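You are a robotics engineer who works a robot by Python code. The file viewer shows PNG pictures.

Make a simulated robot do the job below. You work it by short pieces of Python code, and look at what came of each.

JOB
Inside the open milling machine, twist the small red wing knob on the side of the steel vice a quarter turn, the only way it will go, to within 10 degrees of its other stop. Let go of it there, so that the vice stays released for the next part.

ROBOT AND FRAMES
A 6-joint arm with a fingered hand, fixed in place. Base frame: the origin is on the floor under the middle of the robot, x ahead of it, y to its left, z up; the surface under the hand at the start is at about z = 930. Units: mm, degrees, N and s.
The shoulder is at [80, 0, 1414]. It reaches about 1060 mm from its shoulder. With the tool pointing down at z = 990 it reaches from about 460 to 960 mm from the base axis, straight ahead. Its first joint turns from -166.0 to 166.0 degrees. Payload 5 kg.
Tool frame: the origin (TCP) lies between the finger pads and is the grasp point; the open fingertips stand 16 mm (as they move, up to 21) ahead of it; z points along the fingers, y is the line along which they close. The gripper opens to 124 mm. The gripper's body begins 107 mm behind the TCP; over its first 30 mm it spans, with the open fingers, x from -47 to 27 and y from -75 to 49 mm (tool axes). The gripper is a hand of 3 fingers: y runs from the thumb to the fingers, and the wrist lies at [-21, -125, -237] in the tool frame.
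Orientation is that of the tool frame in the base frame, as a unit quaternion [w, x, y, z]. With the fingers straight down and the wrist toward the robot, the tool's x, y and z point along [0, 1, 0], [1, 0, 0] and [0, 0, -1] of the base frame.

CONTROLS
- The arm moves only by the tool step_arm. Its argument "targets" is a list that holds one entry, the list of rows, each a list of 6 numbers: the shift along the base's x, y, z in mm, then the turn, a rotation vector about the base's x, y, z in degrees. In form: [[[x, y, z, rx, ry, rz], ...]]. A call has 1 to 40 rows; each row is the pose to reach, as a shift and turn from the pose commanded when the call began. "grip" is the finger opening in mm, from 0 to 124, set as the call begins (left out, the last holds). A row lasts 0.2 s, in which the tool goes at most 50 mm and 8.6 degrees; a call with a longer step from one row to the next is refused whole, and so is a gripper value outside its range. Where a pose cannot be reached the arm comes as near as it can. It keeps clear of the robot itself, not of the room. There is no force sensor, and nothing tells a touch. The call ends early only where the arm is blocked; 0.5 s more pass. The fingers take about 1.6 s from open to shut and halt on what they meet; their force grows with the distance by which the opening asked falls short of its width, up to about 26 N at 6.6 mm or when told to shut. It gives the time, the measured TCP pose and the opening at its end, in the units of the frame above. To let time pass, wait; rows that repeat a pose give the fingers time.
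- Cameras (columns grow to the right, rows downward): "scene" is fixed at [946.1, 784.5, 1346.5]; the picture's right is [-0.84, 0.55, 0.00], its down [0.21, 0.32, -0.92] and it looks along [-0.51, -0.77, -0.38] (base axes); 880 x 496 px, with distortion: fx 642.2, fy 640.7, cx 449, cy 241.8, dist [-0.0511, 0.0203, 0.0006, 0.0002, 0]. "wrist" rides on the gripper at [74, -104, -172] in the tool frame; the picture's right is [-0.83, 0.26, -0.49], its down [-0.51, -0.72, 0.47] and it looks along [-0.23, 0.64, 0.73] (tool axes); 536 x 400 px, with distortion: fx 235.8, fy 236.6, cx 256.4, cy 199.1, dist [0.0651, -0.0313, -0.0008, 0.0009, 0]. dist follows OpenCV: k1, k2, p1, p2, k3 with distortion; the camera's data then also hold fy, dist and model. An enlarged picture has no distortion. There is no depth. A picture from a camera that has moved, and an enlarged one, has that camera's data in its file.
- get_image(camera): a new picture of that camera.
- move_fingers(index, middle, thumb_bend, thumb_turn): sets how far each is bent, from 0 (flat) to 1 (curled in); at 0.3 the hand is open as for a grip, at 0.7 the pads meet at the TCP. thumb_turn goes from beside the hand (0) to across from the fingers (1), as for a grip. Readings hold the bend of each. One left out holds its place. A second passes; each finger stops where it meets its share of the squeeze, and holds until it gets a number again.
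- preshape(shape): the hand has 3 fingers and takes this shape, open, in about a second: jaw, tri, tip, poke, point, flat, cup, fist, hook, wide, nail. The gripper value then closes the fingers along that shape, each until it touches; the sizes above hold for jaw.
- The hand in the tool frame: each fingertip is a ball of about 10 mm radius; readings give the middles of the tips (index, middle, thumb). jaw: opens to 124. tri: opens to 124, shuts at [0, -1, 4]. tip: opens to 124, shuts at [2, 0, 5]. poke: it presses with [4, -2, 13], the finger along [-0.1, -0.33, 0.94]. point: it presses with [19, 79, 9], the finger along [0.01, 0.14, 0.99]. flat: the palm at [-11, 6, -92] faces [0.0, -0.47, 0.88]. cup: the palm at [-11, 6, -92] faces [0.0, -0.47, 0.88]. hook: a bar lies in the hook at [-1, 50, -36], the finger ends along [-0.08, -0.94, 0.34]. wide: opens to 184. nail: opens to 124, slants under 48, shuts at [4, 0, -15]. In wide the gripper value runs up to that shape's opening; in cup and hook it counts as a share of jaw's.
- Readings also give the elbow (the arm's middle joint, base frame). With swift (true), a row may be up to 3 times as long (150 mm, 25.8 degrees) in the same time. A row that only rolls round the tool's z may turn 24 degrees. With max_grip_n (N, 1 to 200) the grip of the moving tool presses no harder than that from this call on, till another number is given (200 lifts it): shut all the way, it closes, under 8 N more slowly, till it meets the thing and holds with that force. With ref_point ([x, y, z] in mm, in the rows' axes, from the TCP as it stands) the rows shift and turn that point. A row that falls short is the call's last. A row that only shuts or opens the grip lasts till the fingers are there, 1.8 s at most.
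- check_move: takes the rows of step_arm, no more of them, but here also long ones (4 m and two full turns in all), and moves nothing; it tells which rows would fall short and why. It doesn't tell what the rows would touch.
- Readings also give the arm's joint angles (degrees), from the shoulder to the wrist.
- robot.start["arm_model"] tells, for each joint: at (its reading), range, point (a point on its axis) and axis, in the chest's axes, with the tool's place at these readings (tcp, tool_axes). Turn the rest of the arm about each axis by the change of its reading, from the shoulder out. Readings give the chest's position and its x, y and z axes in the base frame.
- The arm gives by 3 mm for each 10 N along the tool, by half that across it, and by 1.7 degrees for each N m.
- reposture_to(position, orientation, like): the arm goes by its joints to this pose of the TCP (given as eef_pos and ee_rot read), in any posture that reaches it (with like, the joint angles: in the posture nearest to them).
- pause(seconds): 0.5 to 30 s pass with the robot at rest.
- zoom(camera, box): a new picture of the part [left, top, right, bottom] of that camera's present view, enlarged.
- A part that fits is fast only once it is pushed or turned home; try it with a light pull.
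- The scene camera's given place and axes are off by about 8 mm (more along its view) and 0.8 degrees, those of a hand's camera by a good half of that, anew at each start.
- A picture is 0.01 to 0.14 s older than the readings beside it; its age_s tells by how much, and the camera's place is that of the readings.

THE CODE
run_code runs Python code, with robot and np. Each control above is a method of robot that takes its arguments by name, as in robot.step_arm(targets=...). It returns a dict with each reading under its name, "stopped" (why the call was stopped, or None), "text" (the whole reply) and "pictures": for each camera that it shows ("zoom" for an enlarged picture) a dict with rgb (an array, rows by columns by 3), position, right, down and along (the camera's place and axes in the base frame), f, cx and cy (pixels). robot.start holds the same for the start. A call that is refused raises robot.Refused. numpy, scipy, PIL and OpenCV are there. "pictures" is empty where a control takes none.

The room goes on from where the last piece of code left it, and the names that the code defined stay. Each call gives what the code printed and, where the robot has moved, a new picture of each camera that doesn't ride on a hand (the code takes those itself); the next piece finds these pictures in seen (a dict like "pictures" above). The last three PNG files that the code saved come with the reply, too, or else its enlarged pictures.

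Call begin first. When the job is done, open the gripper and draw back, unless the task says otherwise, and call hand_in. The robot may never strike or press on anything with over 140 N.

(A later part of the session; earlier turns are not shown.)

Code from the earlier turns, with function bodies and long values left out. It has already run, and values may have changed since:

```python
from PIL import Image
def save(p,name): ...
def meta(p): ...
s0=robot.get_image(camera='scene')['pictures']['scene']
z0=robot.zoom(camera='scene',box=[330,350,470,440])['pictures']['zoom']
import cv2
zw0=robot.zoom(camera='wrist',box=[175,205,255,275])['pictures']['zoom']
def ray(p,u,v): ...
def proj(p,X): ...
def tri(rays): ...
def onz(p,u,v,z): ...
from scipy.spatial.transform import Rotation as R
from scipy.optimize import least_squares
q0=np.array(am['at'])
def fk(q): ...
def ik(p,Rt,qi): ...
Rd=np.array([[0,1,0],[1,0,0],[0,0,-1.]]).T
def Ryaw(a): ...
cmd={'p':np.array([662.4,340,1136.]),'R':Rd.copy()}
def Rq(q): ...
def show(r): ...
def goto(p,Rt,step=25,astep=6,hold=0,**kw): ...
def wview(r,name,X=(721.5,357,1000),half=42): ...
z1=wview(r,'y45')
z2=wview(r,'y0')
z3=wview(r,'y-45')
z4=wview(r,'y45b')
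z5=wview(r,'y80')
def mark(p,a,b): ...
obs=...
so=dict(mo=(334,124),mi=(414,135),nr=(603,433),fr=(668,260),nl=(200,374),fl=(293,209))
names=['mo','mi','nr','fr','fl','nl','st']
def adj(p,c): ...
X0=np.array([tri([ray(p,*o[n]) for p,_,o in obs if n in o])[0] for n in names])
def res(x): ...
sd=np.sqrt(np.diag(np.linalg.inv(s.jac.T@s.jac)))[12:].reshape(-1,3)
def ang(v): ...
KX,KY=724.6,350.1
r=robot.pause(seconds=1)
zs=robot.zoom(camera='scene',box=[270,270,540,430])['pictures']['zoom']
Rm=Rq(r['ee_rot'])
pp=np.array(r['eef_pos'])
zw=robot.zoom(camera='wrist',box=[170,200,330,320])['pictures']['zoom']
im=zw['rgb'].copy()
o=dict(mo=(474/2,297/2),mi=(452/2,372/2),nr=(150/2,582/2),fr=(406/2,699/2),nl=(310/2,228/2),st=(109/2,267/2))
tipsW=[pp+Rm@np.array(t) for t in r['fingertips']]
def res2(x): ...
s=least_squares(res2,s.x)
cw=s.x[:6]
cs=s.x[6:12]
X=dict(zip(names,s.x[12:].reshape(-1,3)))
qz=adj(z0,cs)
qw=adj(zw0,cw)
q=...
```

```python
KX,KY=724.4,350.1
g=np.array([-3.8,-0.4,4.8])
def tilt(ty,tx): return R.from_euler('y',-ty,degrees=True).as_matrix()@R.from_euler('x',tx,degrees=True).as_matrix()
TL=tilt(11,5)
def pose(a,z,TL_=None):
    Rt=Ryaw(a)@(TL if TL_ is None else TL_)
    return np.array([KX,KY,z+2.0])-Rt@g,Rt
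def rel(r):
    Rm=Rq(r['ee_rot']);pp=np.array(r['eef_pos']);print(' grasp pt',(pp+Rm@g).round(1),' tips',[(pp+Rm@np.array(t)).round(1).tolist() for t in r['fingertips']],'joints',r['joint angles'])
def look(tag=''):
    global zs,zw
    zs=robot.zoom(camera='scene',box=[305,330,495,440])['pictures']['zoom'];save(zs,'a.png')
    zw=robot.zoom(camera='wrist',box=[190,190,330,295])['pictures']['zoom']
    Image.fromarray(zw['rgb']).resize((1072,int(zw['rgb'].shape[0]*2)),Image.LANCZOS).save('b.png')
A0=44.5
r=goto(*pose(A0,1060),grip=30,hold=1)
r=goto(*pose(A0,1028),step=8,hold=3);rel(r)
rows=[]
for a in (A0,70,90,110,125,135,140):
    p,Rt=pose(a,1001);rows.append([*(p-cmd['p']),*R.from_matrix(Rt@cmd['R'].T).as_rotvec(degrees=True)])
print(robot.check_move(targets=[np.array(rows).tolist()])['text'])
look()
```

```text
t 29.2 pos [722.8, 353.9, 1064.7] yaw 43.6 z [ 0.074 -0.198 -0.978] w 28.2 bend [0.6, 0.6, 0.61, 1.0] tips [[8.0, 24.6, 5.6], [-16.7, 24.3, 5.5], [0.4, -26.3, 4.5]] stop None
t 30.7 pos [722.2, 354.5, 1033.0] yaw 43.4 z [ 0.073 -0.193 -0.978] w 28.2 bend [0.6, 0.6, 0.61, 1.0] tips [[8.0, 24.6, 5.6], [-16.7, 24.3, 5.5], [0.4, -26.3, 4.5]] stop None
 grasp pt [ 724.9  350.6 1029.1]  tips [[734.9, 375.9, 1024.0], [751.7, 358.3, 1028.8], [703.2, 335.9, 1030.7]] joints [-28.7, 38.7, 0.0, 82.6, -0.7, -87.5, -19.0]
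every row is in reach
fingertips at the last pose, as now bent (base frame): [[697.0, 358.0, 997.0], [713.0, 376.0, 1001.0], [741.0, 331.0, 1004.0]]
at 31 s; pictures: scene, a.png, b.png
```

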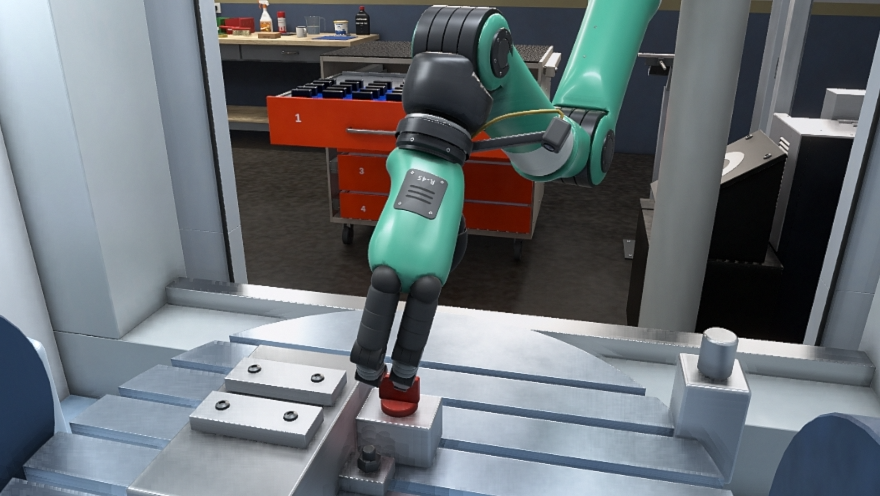

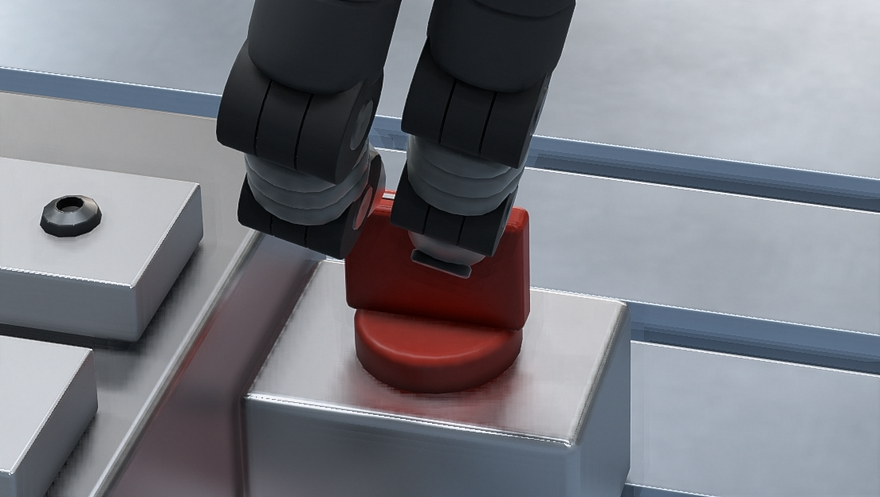

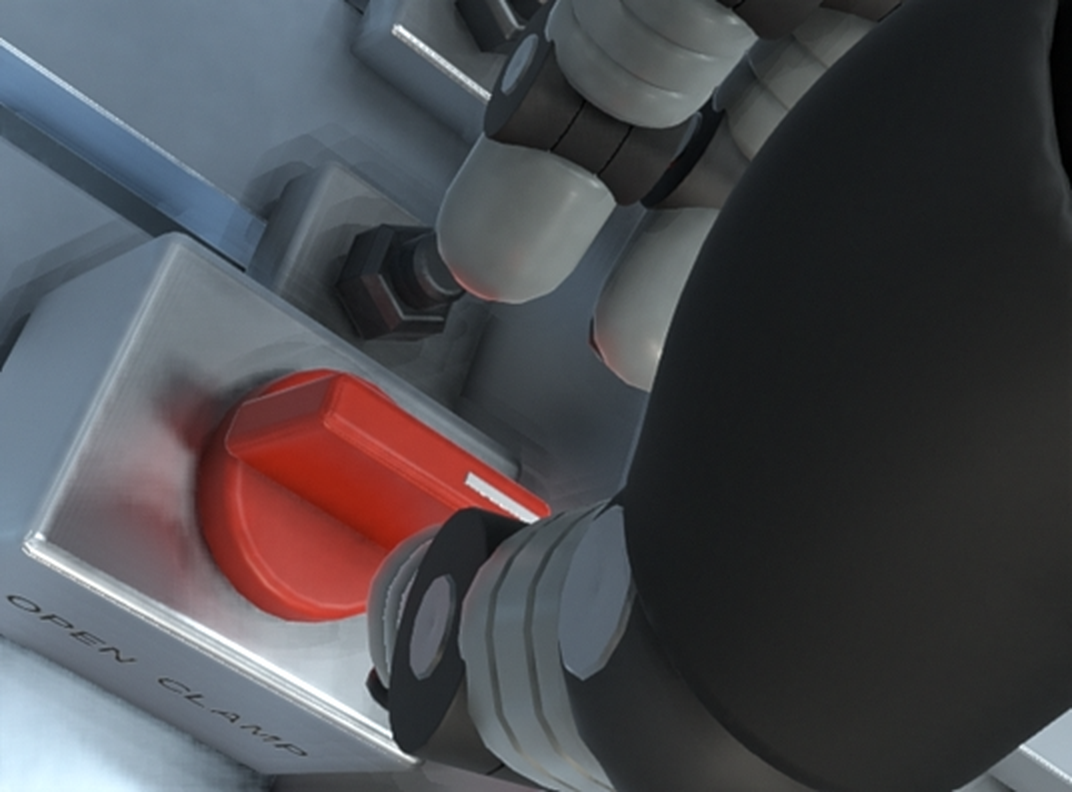

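```python
A0=45.3;ZG=1000.5
r=goto(*pose(A0,1012),step=5,hold=1)
r=goto(*pose(A0,ZG),step=4,hold=3);rel(r)
look()
```

```text
t 31.8 pos [721.9, 354.7, 1016.8] yaw 44.5 z [ 0.076 -0.195 -0.978] w 28.2 bend [0.6, 0.6, 0.61, 1.0] tips [[8.0, 24.6, 5.6], [-16.7, 24.3, 5.5], [0.4, -26.3, 4.5]] stop None
t 33.1 pos [722.0, 354.1, 1004.4] yaw 44.5 z [ 0.076 -0.195 -0.978] w 28.2 bend [0.6, 0.6, 0.61, 1.0] tips [[8.0, 24.6, 5.6], [-16.7, 24.3, 5.5], [0.4, -26.3, 4.5]] stop None
 grasp pt [ 724.7  350.3 1000.5]  tips [[734.3, 375.7, 995.3], [751.4, 358.5, 1000.2], [703.4, 335.1, 1002.1]] joints [-28.5, 37.0, 0.0, 80.9, -0.1, -84.1, -20.0]
at 33 s; pictures: scene, a.png, b.png
```

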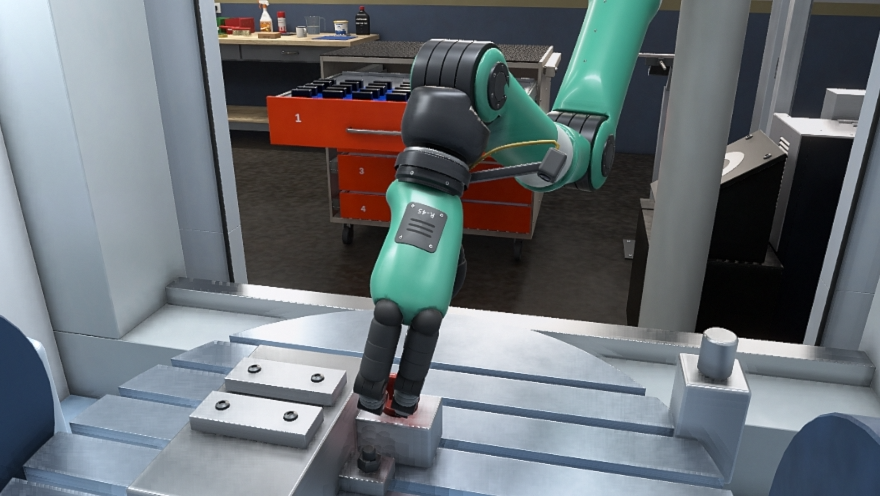

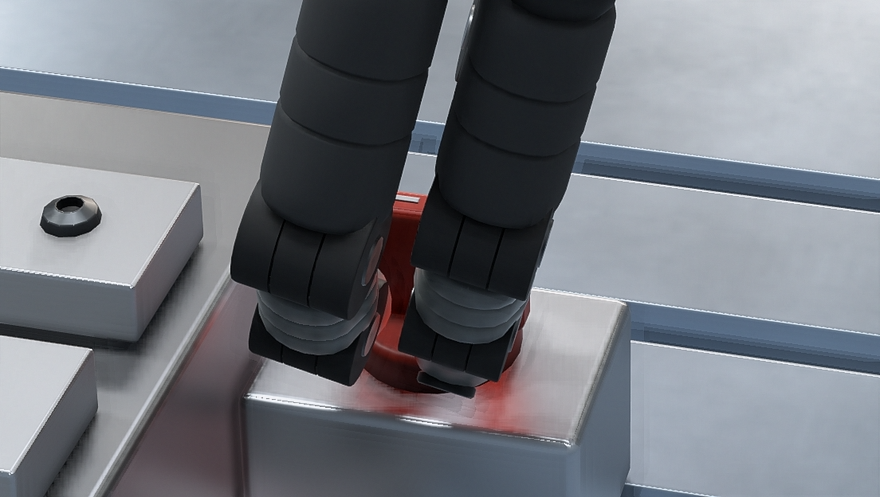

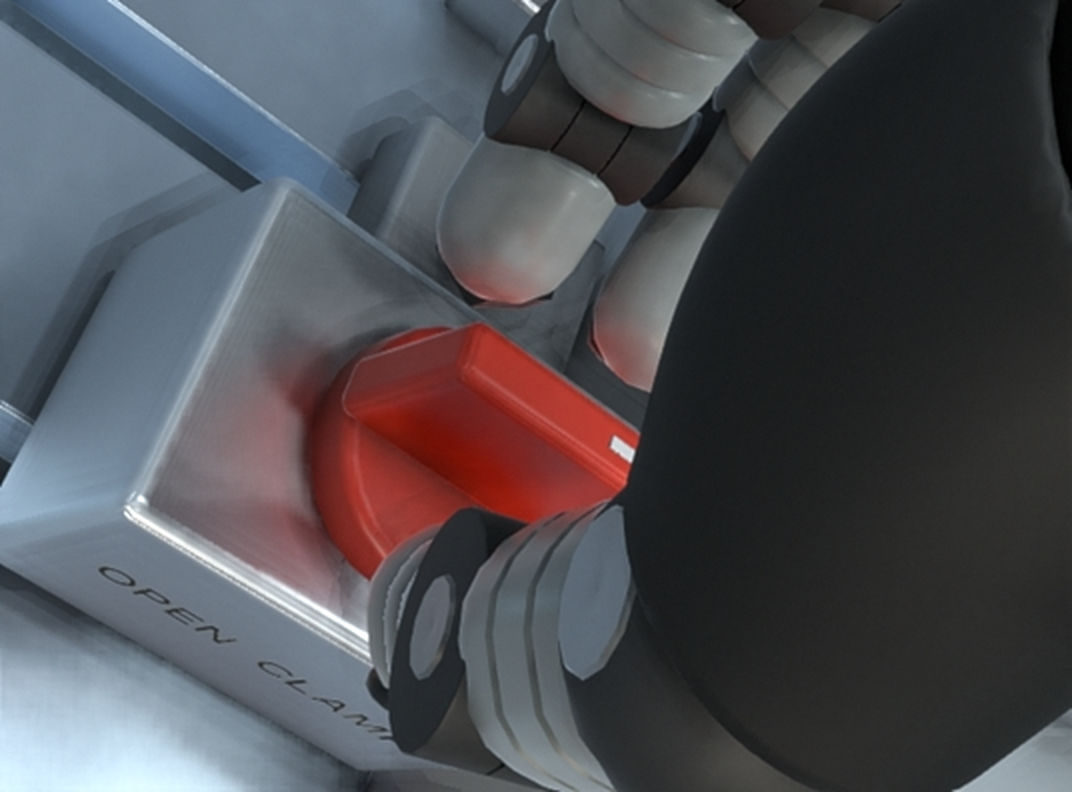

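```python
r=goto(*pose(A0,ZG),hold=6,grip=0,max_grip_n=14);rel(r)
r=robot.pause(seconds=.6);show(r);rel(r)
look();zw_grip=zw
```

```text
t 35.7 pos [721.8, 354.7, 1004.7] yaw 44.4 z [ 0.079 -0.192 -0.978] w 1.3 bend [0.69, 0.69, 0.68, 1.0] tips [[9.3, 9.6, 6.0], [-16.0, 9.9, 4.9], [-0.8, -13.2, 2.5]] stop None
 grasp pt [ 724.5  350.9 1000.8]  tips [[722.6, 366.7, 996.3], [740.4, 349.6, 1002.2], [713.1, 344.5, 1003.5]] joints [-28.5, 37.0, 0.0, 80.9, 0.0, -83.9, -20.0]
t 36.3 pos [721.8, 354.7, 1004.7] yaw 44.4 z [ 0.079 -0.192 -0.978] w 1.3 bend [0.69, 0.69, 0.68, 1.0] tips [[9.3, 9.6, 6.0], [-16.0, 9.9, 4.9], [-0.8, -13.2, 2.5]] stop None
 grasp pt [ 724.5  350.9 1000.8]  tips [[722.6, 366.7, 996.3], [740.4, 349.6, 1002.2], [713.1, 344.5, 1003.5]] joints [-28.5, 37.0, 0.0, 80.9, 0.0, -83.9, -20.0]
at 36 s; pictures: scene, a.png, b.png
```

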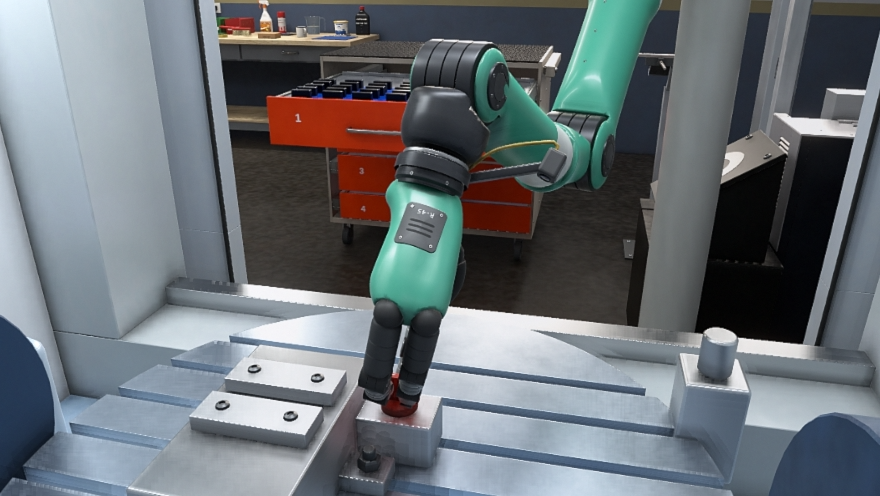

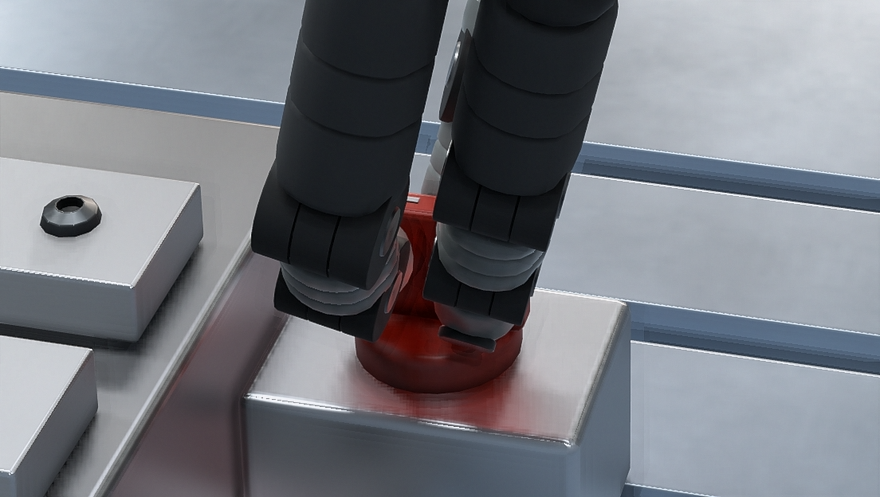

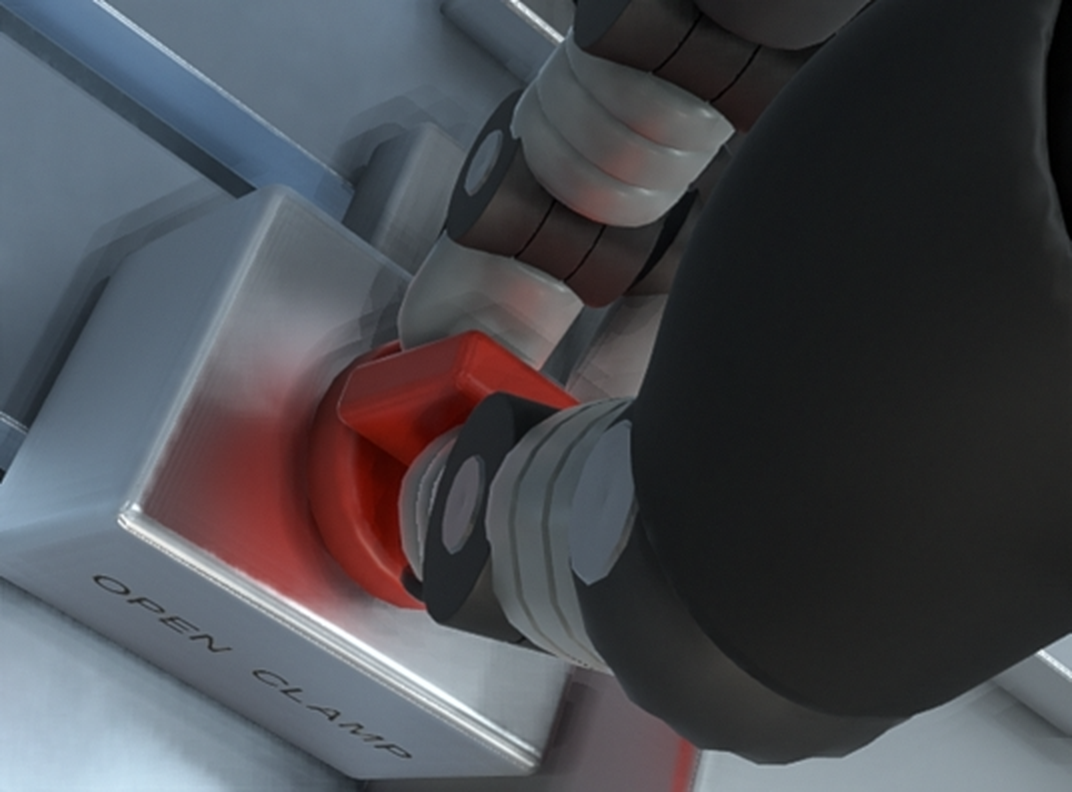

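```python
def turn(a0,a1,da=2.5,hold=2,z=None,**kw):
    n=int(max(1,np.ceil(abs(a1-a0)/da)));rows=[]
    for a in np.linspace(a0,a1,n+1)[1:]:
        p,Rt=pose(a,ZG if z is None else z);rows.append([*(p-cmd['p']),*R.from_matrix(Rt@cmd['R'].T).as_rotvec(degrees=True)])
    rows+=[rows[-1]]*hold
    r=robot.step_arm(targets=[np.array(rows).tolist()],**kw);cmd['p']=p;cmd['R']=Rt;show(r);rel(r)
    if r['stopped']:print(r['text'])
    return r
r=turn(A0,A0+10,da=2)
look()
```

```text
t 37.8 pos [721.4, 354.4, 1004.7] yaw 54.3 z [ 0.108 -0.178 -0.978] w 1.1 bend [0.68, 0.7, 0.68, 1.0] tips [[9.3, 9.6, 6.0], [-16.0, 9.9, 4.9], [-0.8, -13.2, 2.5]] stop None
 grasp pt [ 724.8  351.1 1000.8]  tips [[720.1, 366.3, 996.3], [740.6, 352.6, 1002.1], [714.6, 342.8, 1003.5]] joints [-26.8, 37.5, 0.0, 80.2, 6.3, -84.4, -30.3]
at 38 s; pictures: scene, a.png, b.png
```

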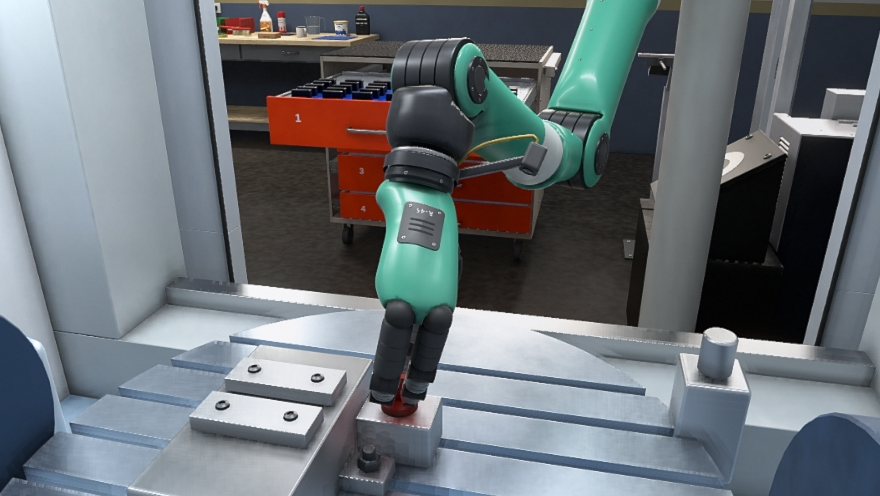

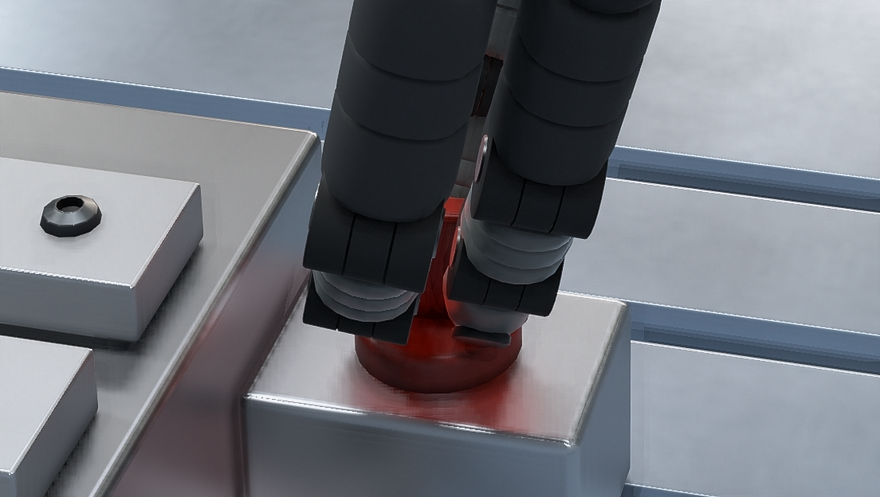

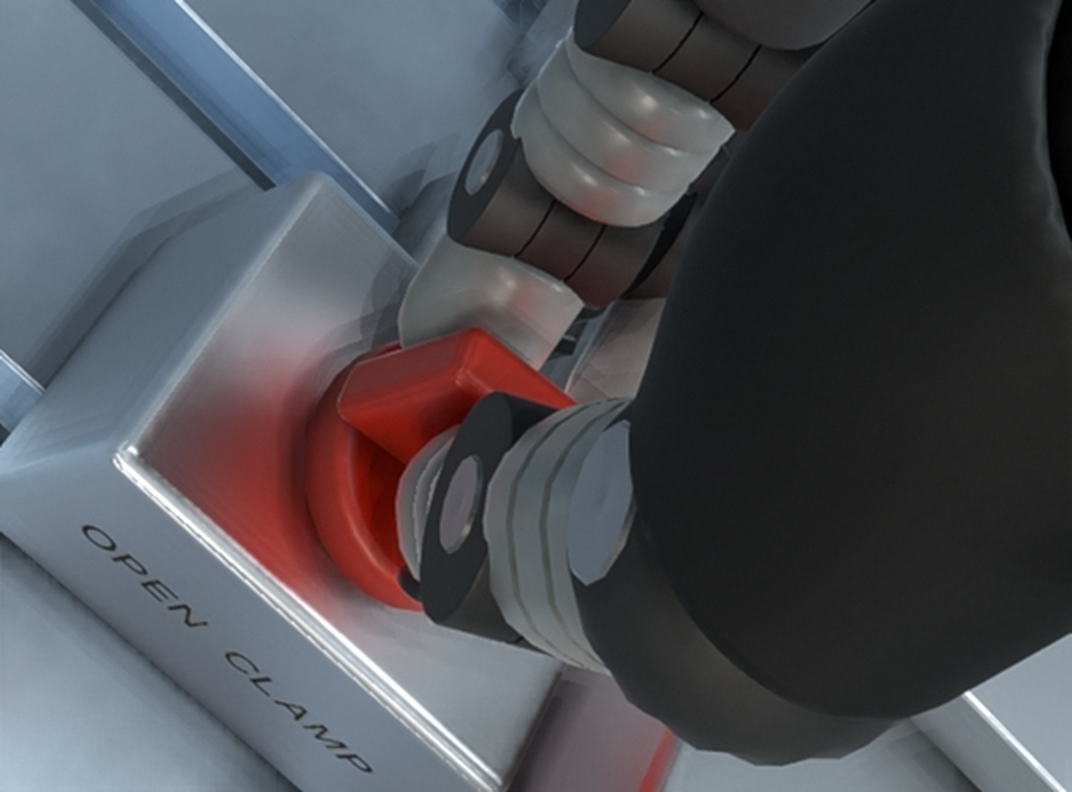

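```python
r=turn(A0+10,A0+50,da=2.5)
look()
```

```text
t 41.5 pos [719.0, 351.8, 1004.1] yaw 94.1 z [ 0.202 -0.068 -0.977] w 0.8 bend [0.68, 0.7, 0.68, 1.0] tips [[8.5, 10.8, 6.3], [-16.0, 9.9, 4.9], [-0.8, -13.2, 2.5]] stop None
 grasp pt [ 723.7  351.4 1000.2]  tips [[711.2, 361.4, 995.4], [734.9, 362.7, 1001.6], [721.2, 338.6, 1002.9]] joints [-21.5, 43.3, 0.0, 69.4, 27.6, -92.0, -70.7]
at 42 s; pictures: scene, a.png, b.png
```

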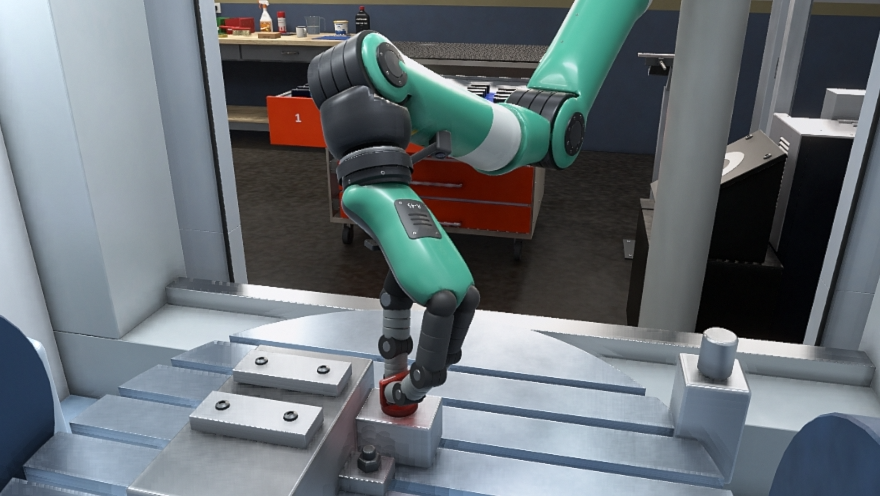

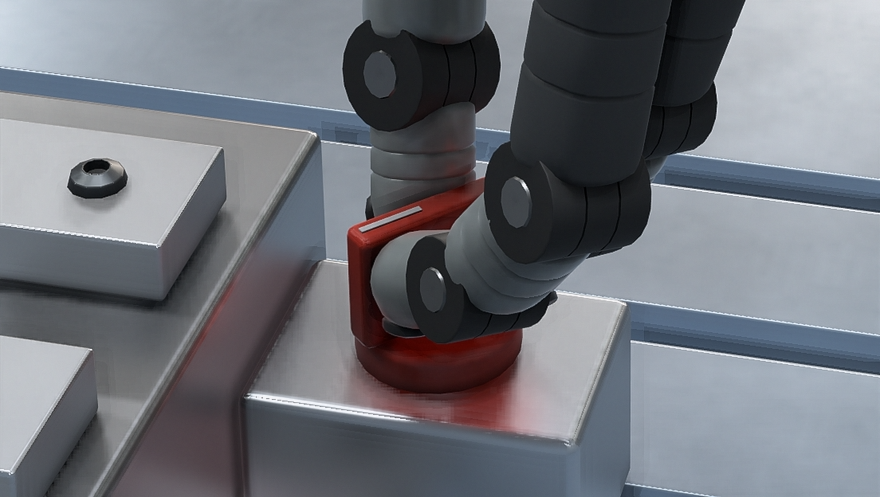

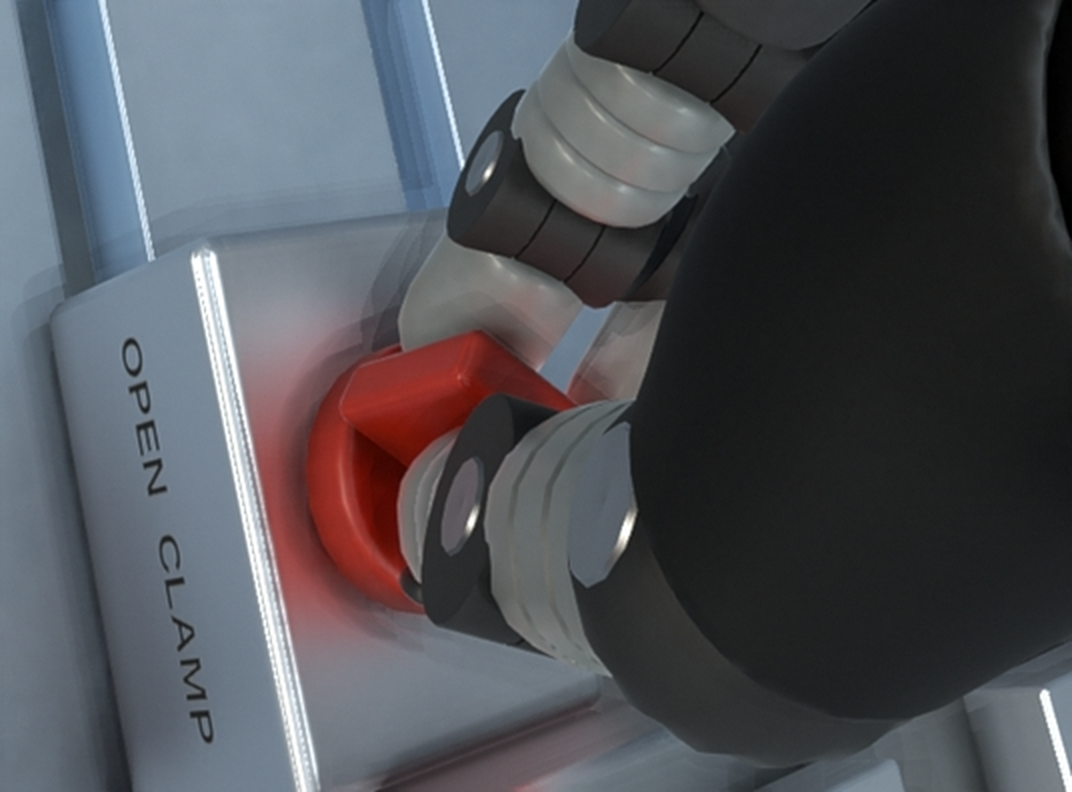

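```python
def mang(p,c,a,b):
    a,b=mark(p,a,b);q=adj(p,c);A=onz(q,*a,1010.5);B=onz(q,*b,1010.5)
    return dict(dir=round(ang(A-B)+45.5,1),radial=round(ang(A-[KX,KY,0])+45.5,1),out=A.round(1),inn=B.round(1))
print('start',mang(z0,cs,(334,124),(414,135)))
print('now',mang(zs,cs,(360,230),(421,208)))
r=turn(A0+50,A0+78,da=2)
look()
```

```text
start {'dir': np.float64(-0.9), 'radial': np.float64(0.7), 'out': array([ 736.6,  338. , 1010.5]), 'inn': array([ 726.9,  348.2, 1010.5])}
now {'dir': np.float64(46.0), 'radial': np.float64(47.9), 'out': array([ 741.7,  350.8, 1010.5]), 'inn': array([ 728.1,  350.7, 1010.5])}
t 44.9 pos [720.5, 349.8, 1005.0] yaw 122.4 z [ 0.201  0.034 -0.979] w 0.8 bend [0.68, 0.7, 0.68, 1.0] tips [[8.5, 10.8, 6.3], [-15.0, 8.1, 5.2], [-0.8, -13.2, 2.5]] stop None
 grasp pt [ 724.8  351.7 1001. ]  tips [[709.0, 354.5, 996.4], [729.5, 364.9, 1002.1], [728.7, 339.2, 1003.8]] joints [-20.1, 52.6, 0.0, 51.4, 34.3, -99.8, -99.1]
at 45 s; pictures: scene, a.png, b.png
```

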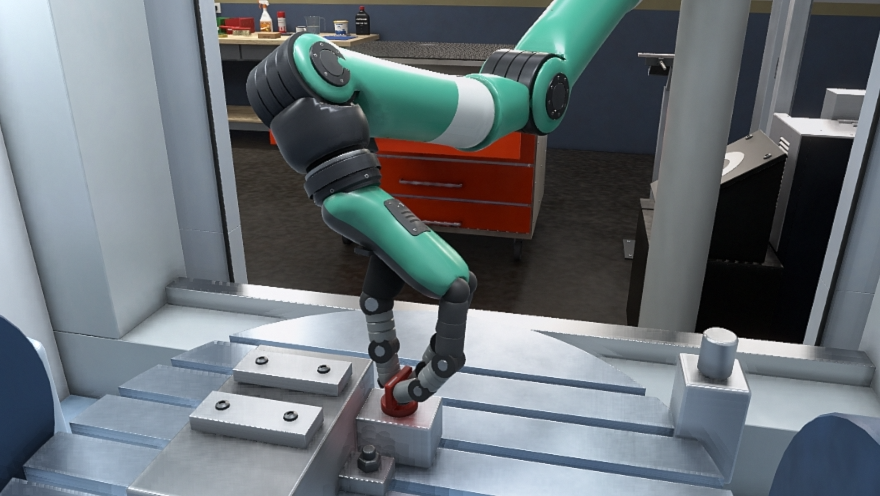

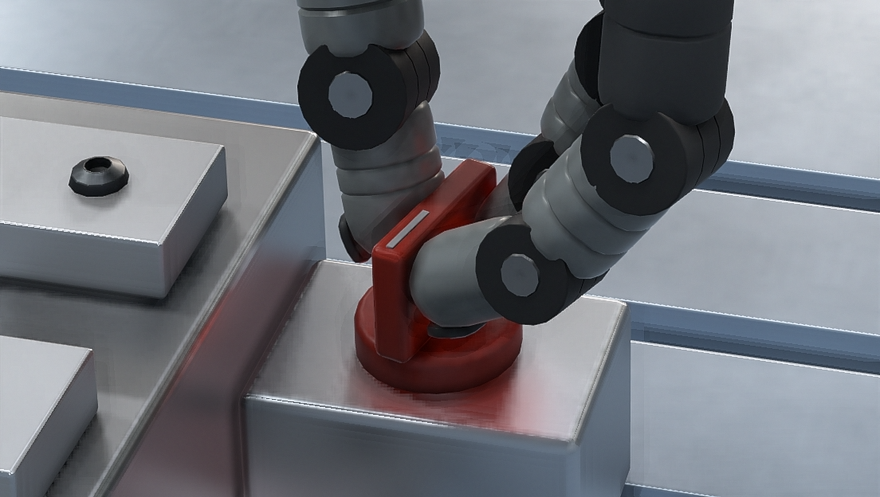

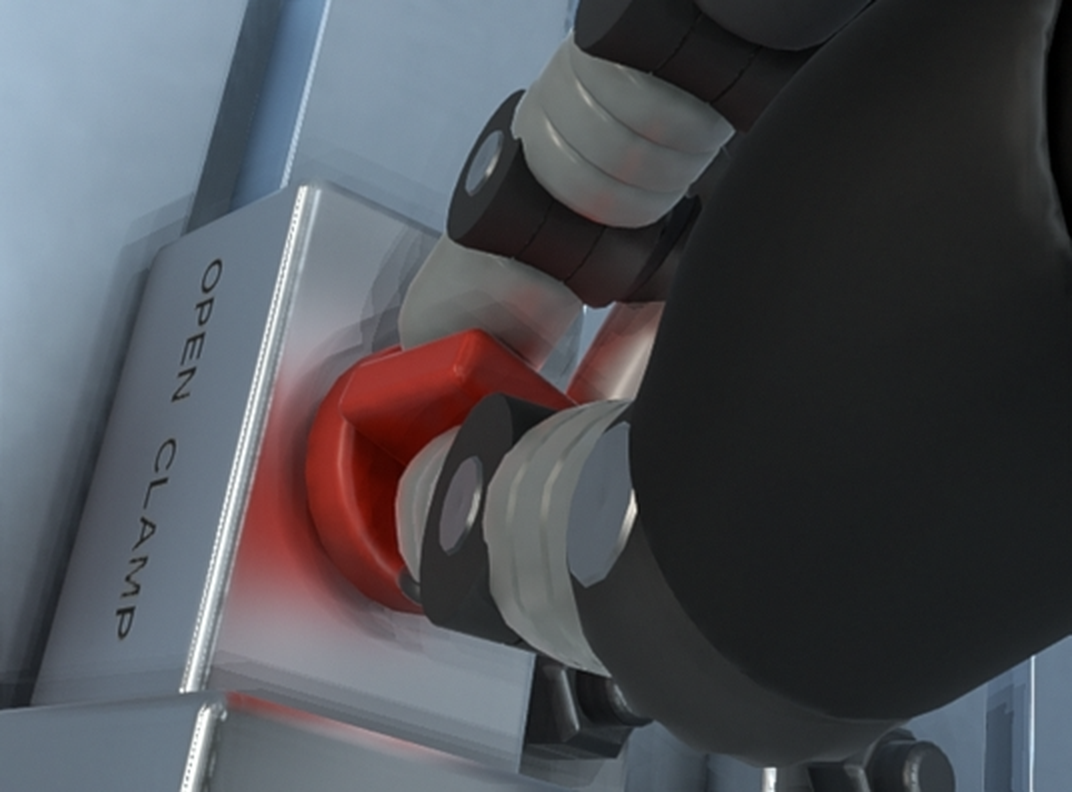

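```python
print('now',mang(zs,cs,(391,247),(424,211)))
r=turn(A0+78,A0+92,da=1.5)
look()
```

```text
now {'dir': np.float64(74.5), 'radial': np.float64(75.9), 'out': array([ 739.5,  358.9, 1010.5]), 'inn': array([ 727.4,  352.2, 1010.5])}
t 47.4 pos [719.9, 347.6, 1004.5] yaw 136.5 z [ 0.193  0.084 -0.978] w 1.3 bend [0.68, 0.7, 0.68, 1.0] tips [[8.5, 10.8, 6.3], [-14.9, 9.8, 5.2], [-0.8, -13.2, 2.5]] stop None
 grasp pt [ 723.6  350.5 1000.6]  tips [[707.7, 349.4, 995.8], [723.7, 365.5, 1001.5], [730.5, 339.3, 1003.3]] joints [-20.2, 58.6, 0.0, 39.5, 34.1, -102.3, -114.2]
at 47 s; pictures: scene, a.png, b.png
```

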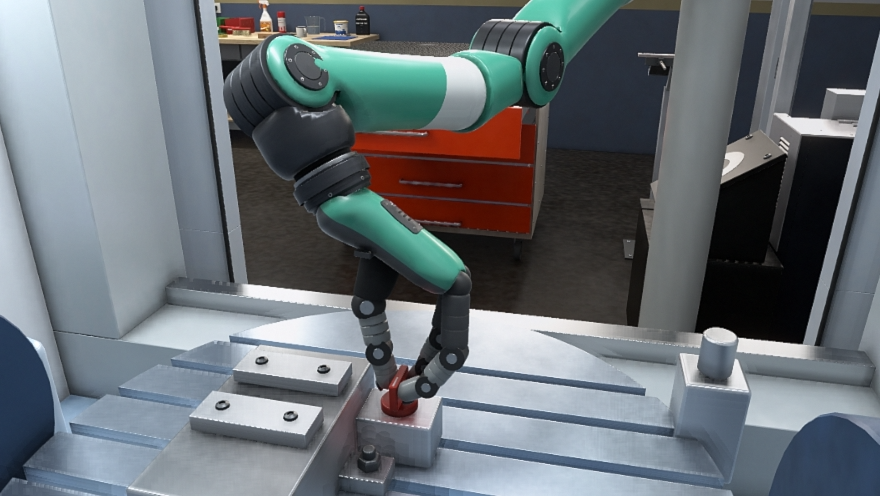

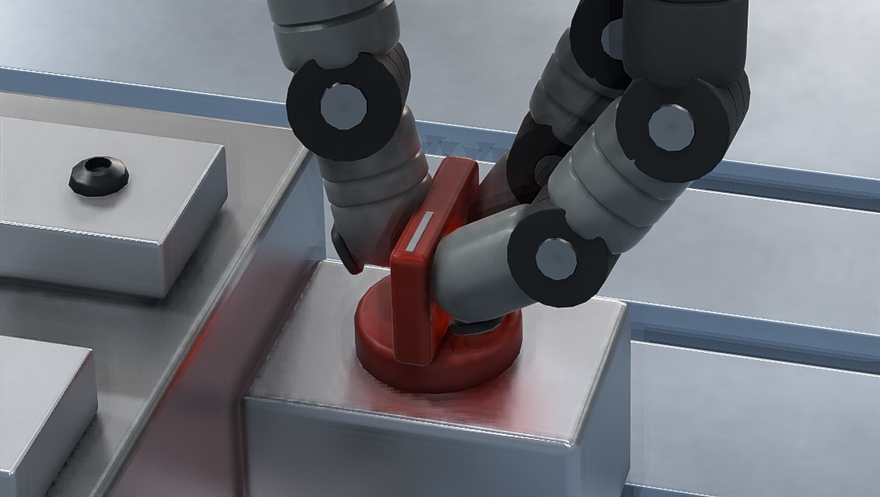

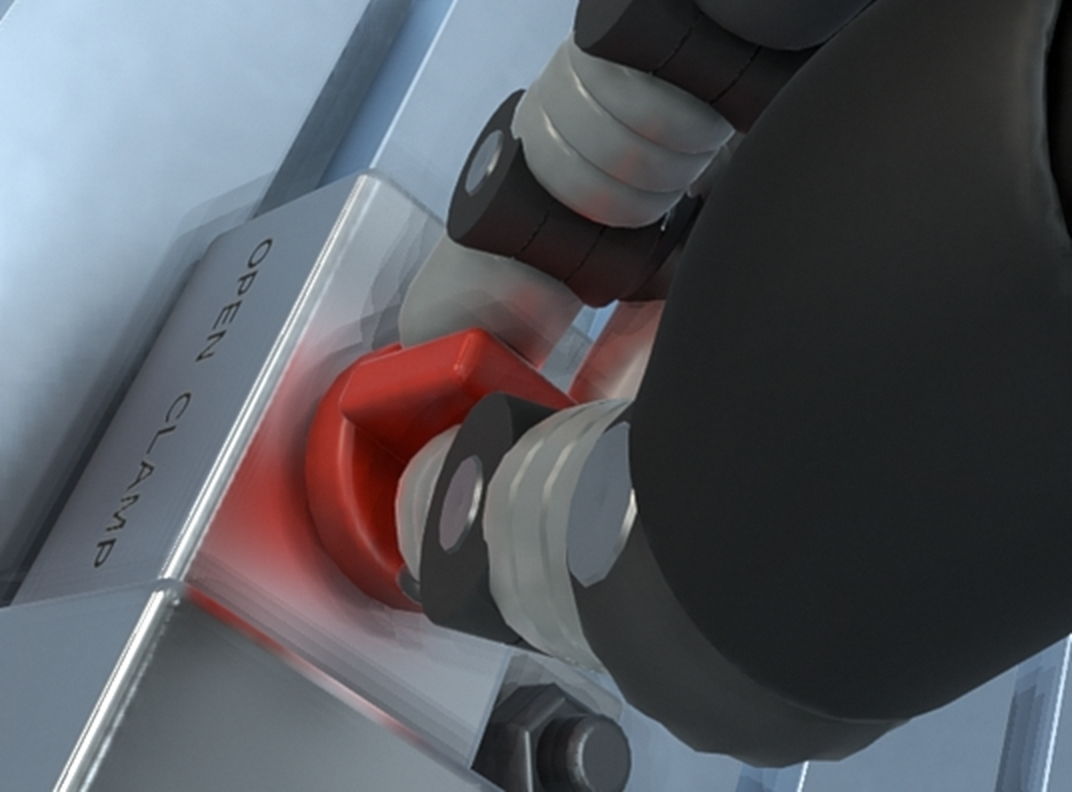

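```python
print('before',mang(zs,cs,(409,251),(430,212)))
r=turn(A0+92,A0+96,da=1)
look()
print('after',mang(zs,cs,(411,251),(430,212)))
```

```text
before {'dir': np.float64(88.8), 'radial': np.float64(90.0), 'out': array([ 736.7,  362.2, 1010.5]), 'inn': array([ 727. ,  353. , 1010.5])}
t 48.7 pos [720.0, 347.6, 1004.7] yaw 140.3 z [ 0.185  0.099 -0.978] w 0.4 bend [0.68, 0.7, 0.68, 1.0] tips [[8.5, 10.8, 6.3], [-16.6, 8.6, 5.0], [0.9, -13.3, 4.0]] stop None
 grasp pt [ 723.5  350.7 1000.8]  tips [[707.7, 348.6, 996.0], [724.5, 366.3, 1002.3], [730.4, 338.8, 1001.7]] joints [-20.4, 60.9, 0.0, 34.8, 33.6, -102.5, -118.7]
after {'dir': np.float64(89.8), 'radial': np.float64(90.9), 'out': array([ 736.6,  362.5, 1010.5]), 'inn': array([ 727. ,  353.1, 1010.5])}
at 49 s; pictures: scene, a.png, b.png
```

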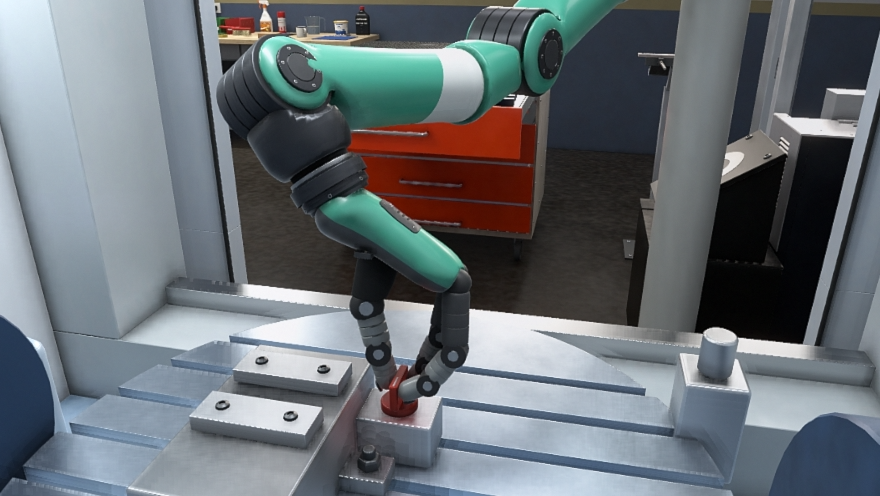

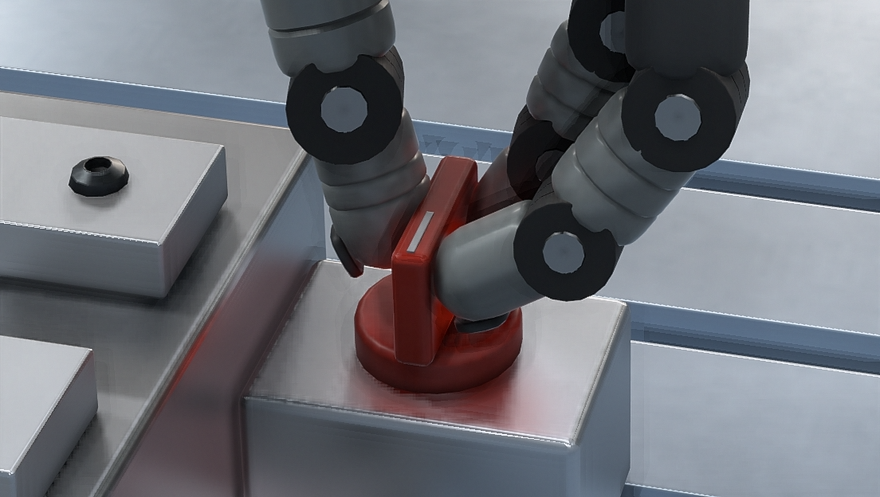

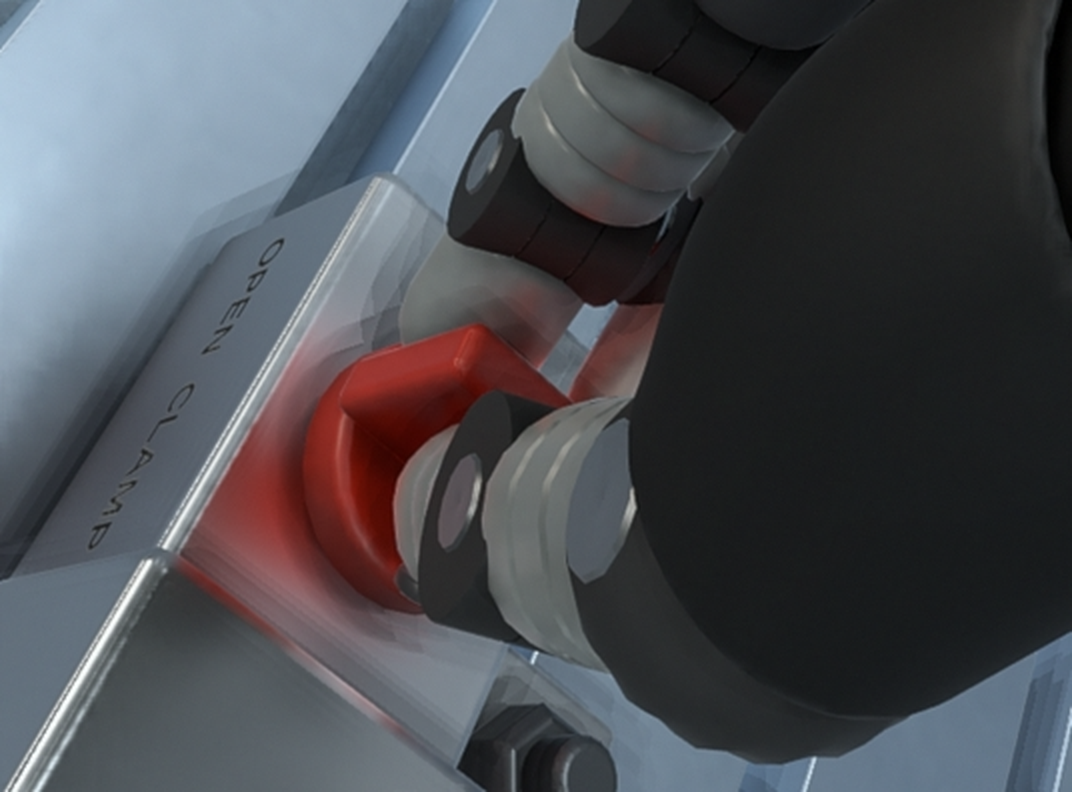

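```python
r=turn(A0+96,A0+94,da=1,hold=1)
r=goto(*pose(A0+94,ZG),hold=4,grip=15);rel(r)
look()
print('released',mang(zs,cs,(411,251),(430,212)))
```

```text
t 49.5 pos [719.8, 347.5, 1004.8] yaw 138.3 z [ 0.191  0.089 -0.978] w 0.1 bend [0.68, 0.7, 0.68, 1.0] tips [[8.5, 10.8, 6.3], [-16.6, 8.6, 5.0], [0.0, -13.3, 4.1]] stop None
 grasp pt [ 723.4  350.5 1000.9]  tips [[707.5, 348.9, 996.1], [725.0, 366.0, 1002.4], [730.5, 339.1, 1001.9]] joints [-20.3, 59.5, 0.0, 37.6, 33.8, -102.5, -116.2]
t 51.5 pos [719.9, 347.6, 1004.6] yaw 138.4 z [ 0.191  0.089 -0.978] w 15.5 bend [0.65, 0.65, 0.65, 1.0] tips [[8.3, 17.3, 4.7], [-16.1, 17.3, 4.2], [0.6, -18.8, 4.4]] stop None
 grasp pt [ 723.5  350.6 1000.7]  tips [[702.6, 353.3, 996.9], [718.1, 371.4, 1002.1], [734.4, 335.1, 1001.8]] joints [-20.3, 59.6, 0.0, 37.5, 33.8, -102.5, -116.3]
released {'dir': np.float64(89.8), 'radial': np.float64(90.9), 'out': array([ 736.6,  362.4, 1010.5]), 'inn': array([ 726.9,  353.1, 1010.5])}
at 52 s; pictures: scene, a.png, b.png
```

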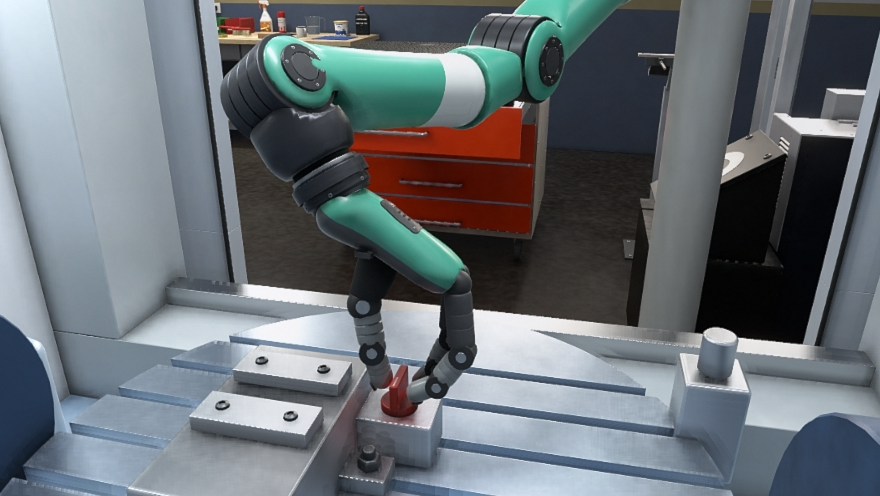

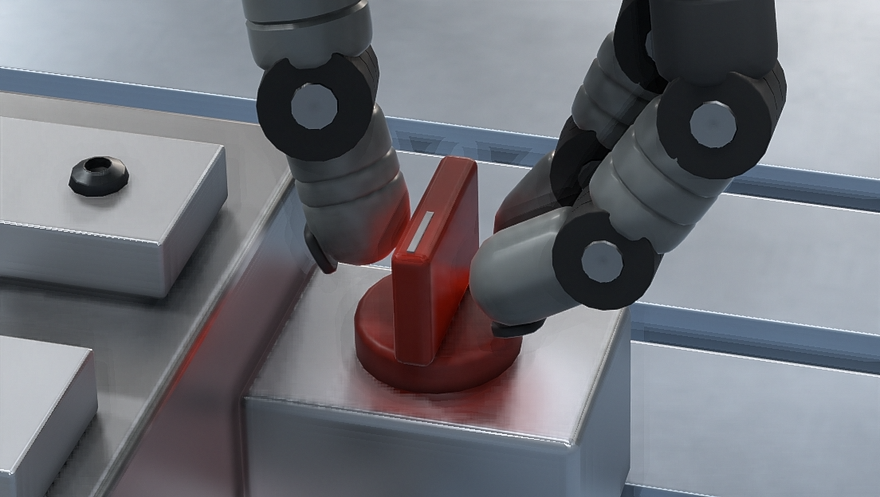

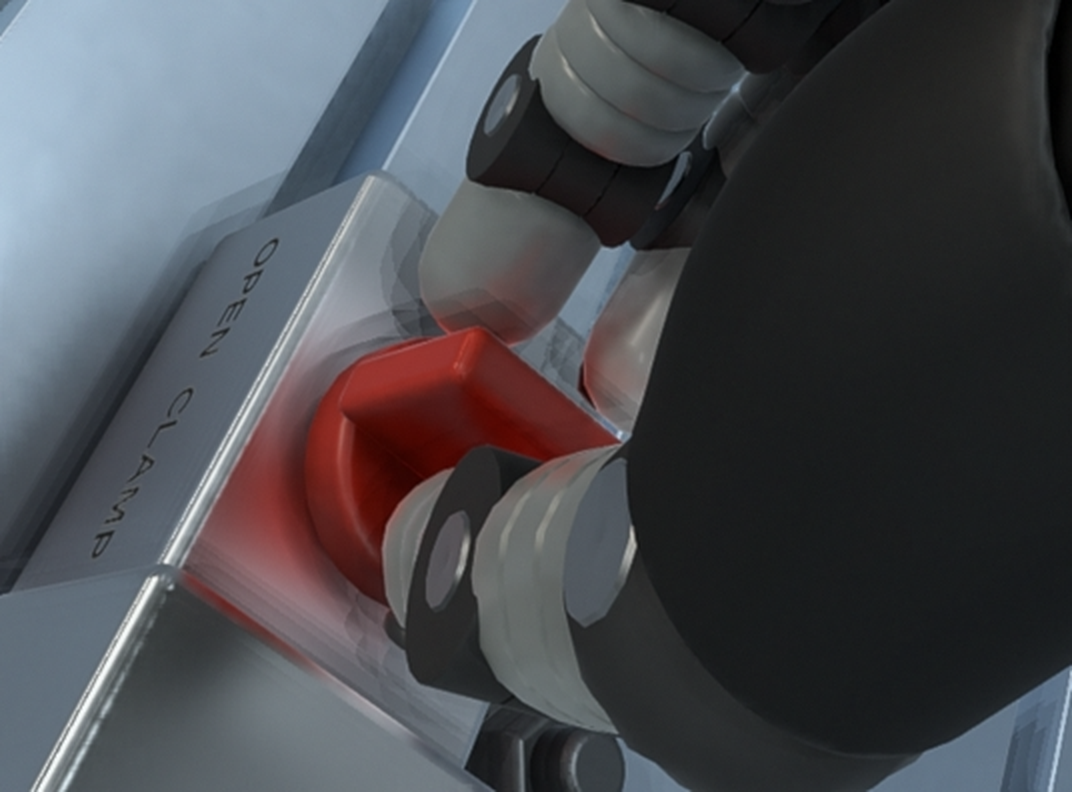

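```python
r=goto(*pose(A0+94,1030),step=4,hold=1);rel(r)
r=goto(*pose(A0+94,1070),step=10,hold=1);rel(r)
look()
print('lifted',mang(zs,cs,(411,251),(430,212)))
```

```text
t 53.4 pos [720.1, 349.6, 1035.4] yaw 138.4 z [ 0.19   0.091 -0.978] w 15.5 bend [0.65, 0.65, 0.65, 1.0] tips [[8.3, 17.3, 4.7], [-16.1, 17.3, 4.2], [0.6, -18.8, 4.4]] stop None
 grasp pt [ 723.7  352.6 1031.5]  tips [[702.8, 355.3, 1027.8], [718.3, 373.4, 1033.0], [734.6, 337.1, 1032.6]] joints [-20.3, 60.0, 0.0, 41.2, 34.4, -105.9, -114.0]
t 54.7 pos [720.4, 346.4, 1073.8] yaw 138.4 z [ 0.191  0.089 -0.978] w 15.5 bend [0.65, 0.65, 0.65, 1.0] tips [[8.3, 17.3, 4.7], [-16.1, 17.3, 4.2], [0.6, -18.8, 4.4]] stop None
 grasp pt [ 724.   349.4 1069.9]  tips [[703.1, 352.1, 1066.1], [718.6, 370.2, 1071.3], [734.9, 333.9, 1071.0]] joints [-20.3, 61.5, 0.0, 44.4, 35.2, -109.8, -111.1]
lifted {'dir': np.float64(89.8), 'radial': np.float64(90.9), 'out': array([ 736.6,  362.4, 1010.5]), 'inn': array([ 726.9,  353. , 1010.5])}
at 55 s; pictures: scene, a.png, b.png
```

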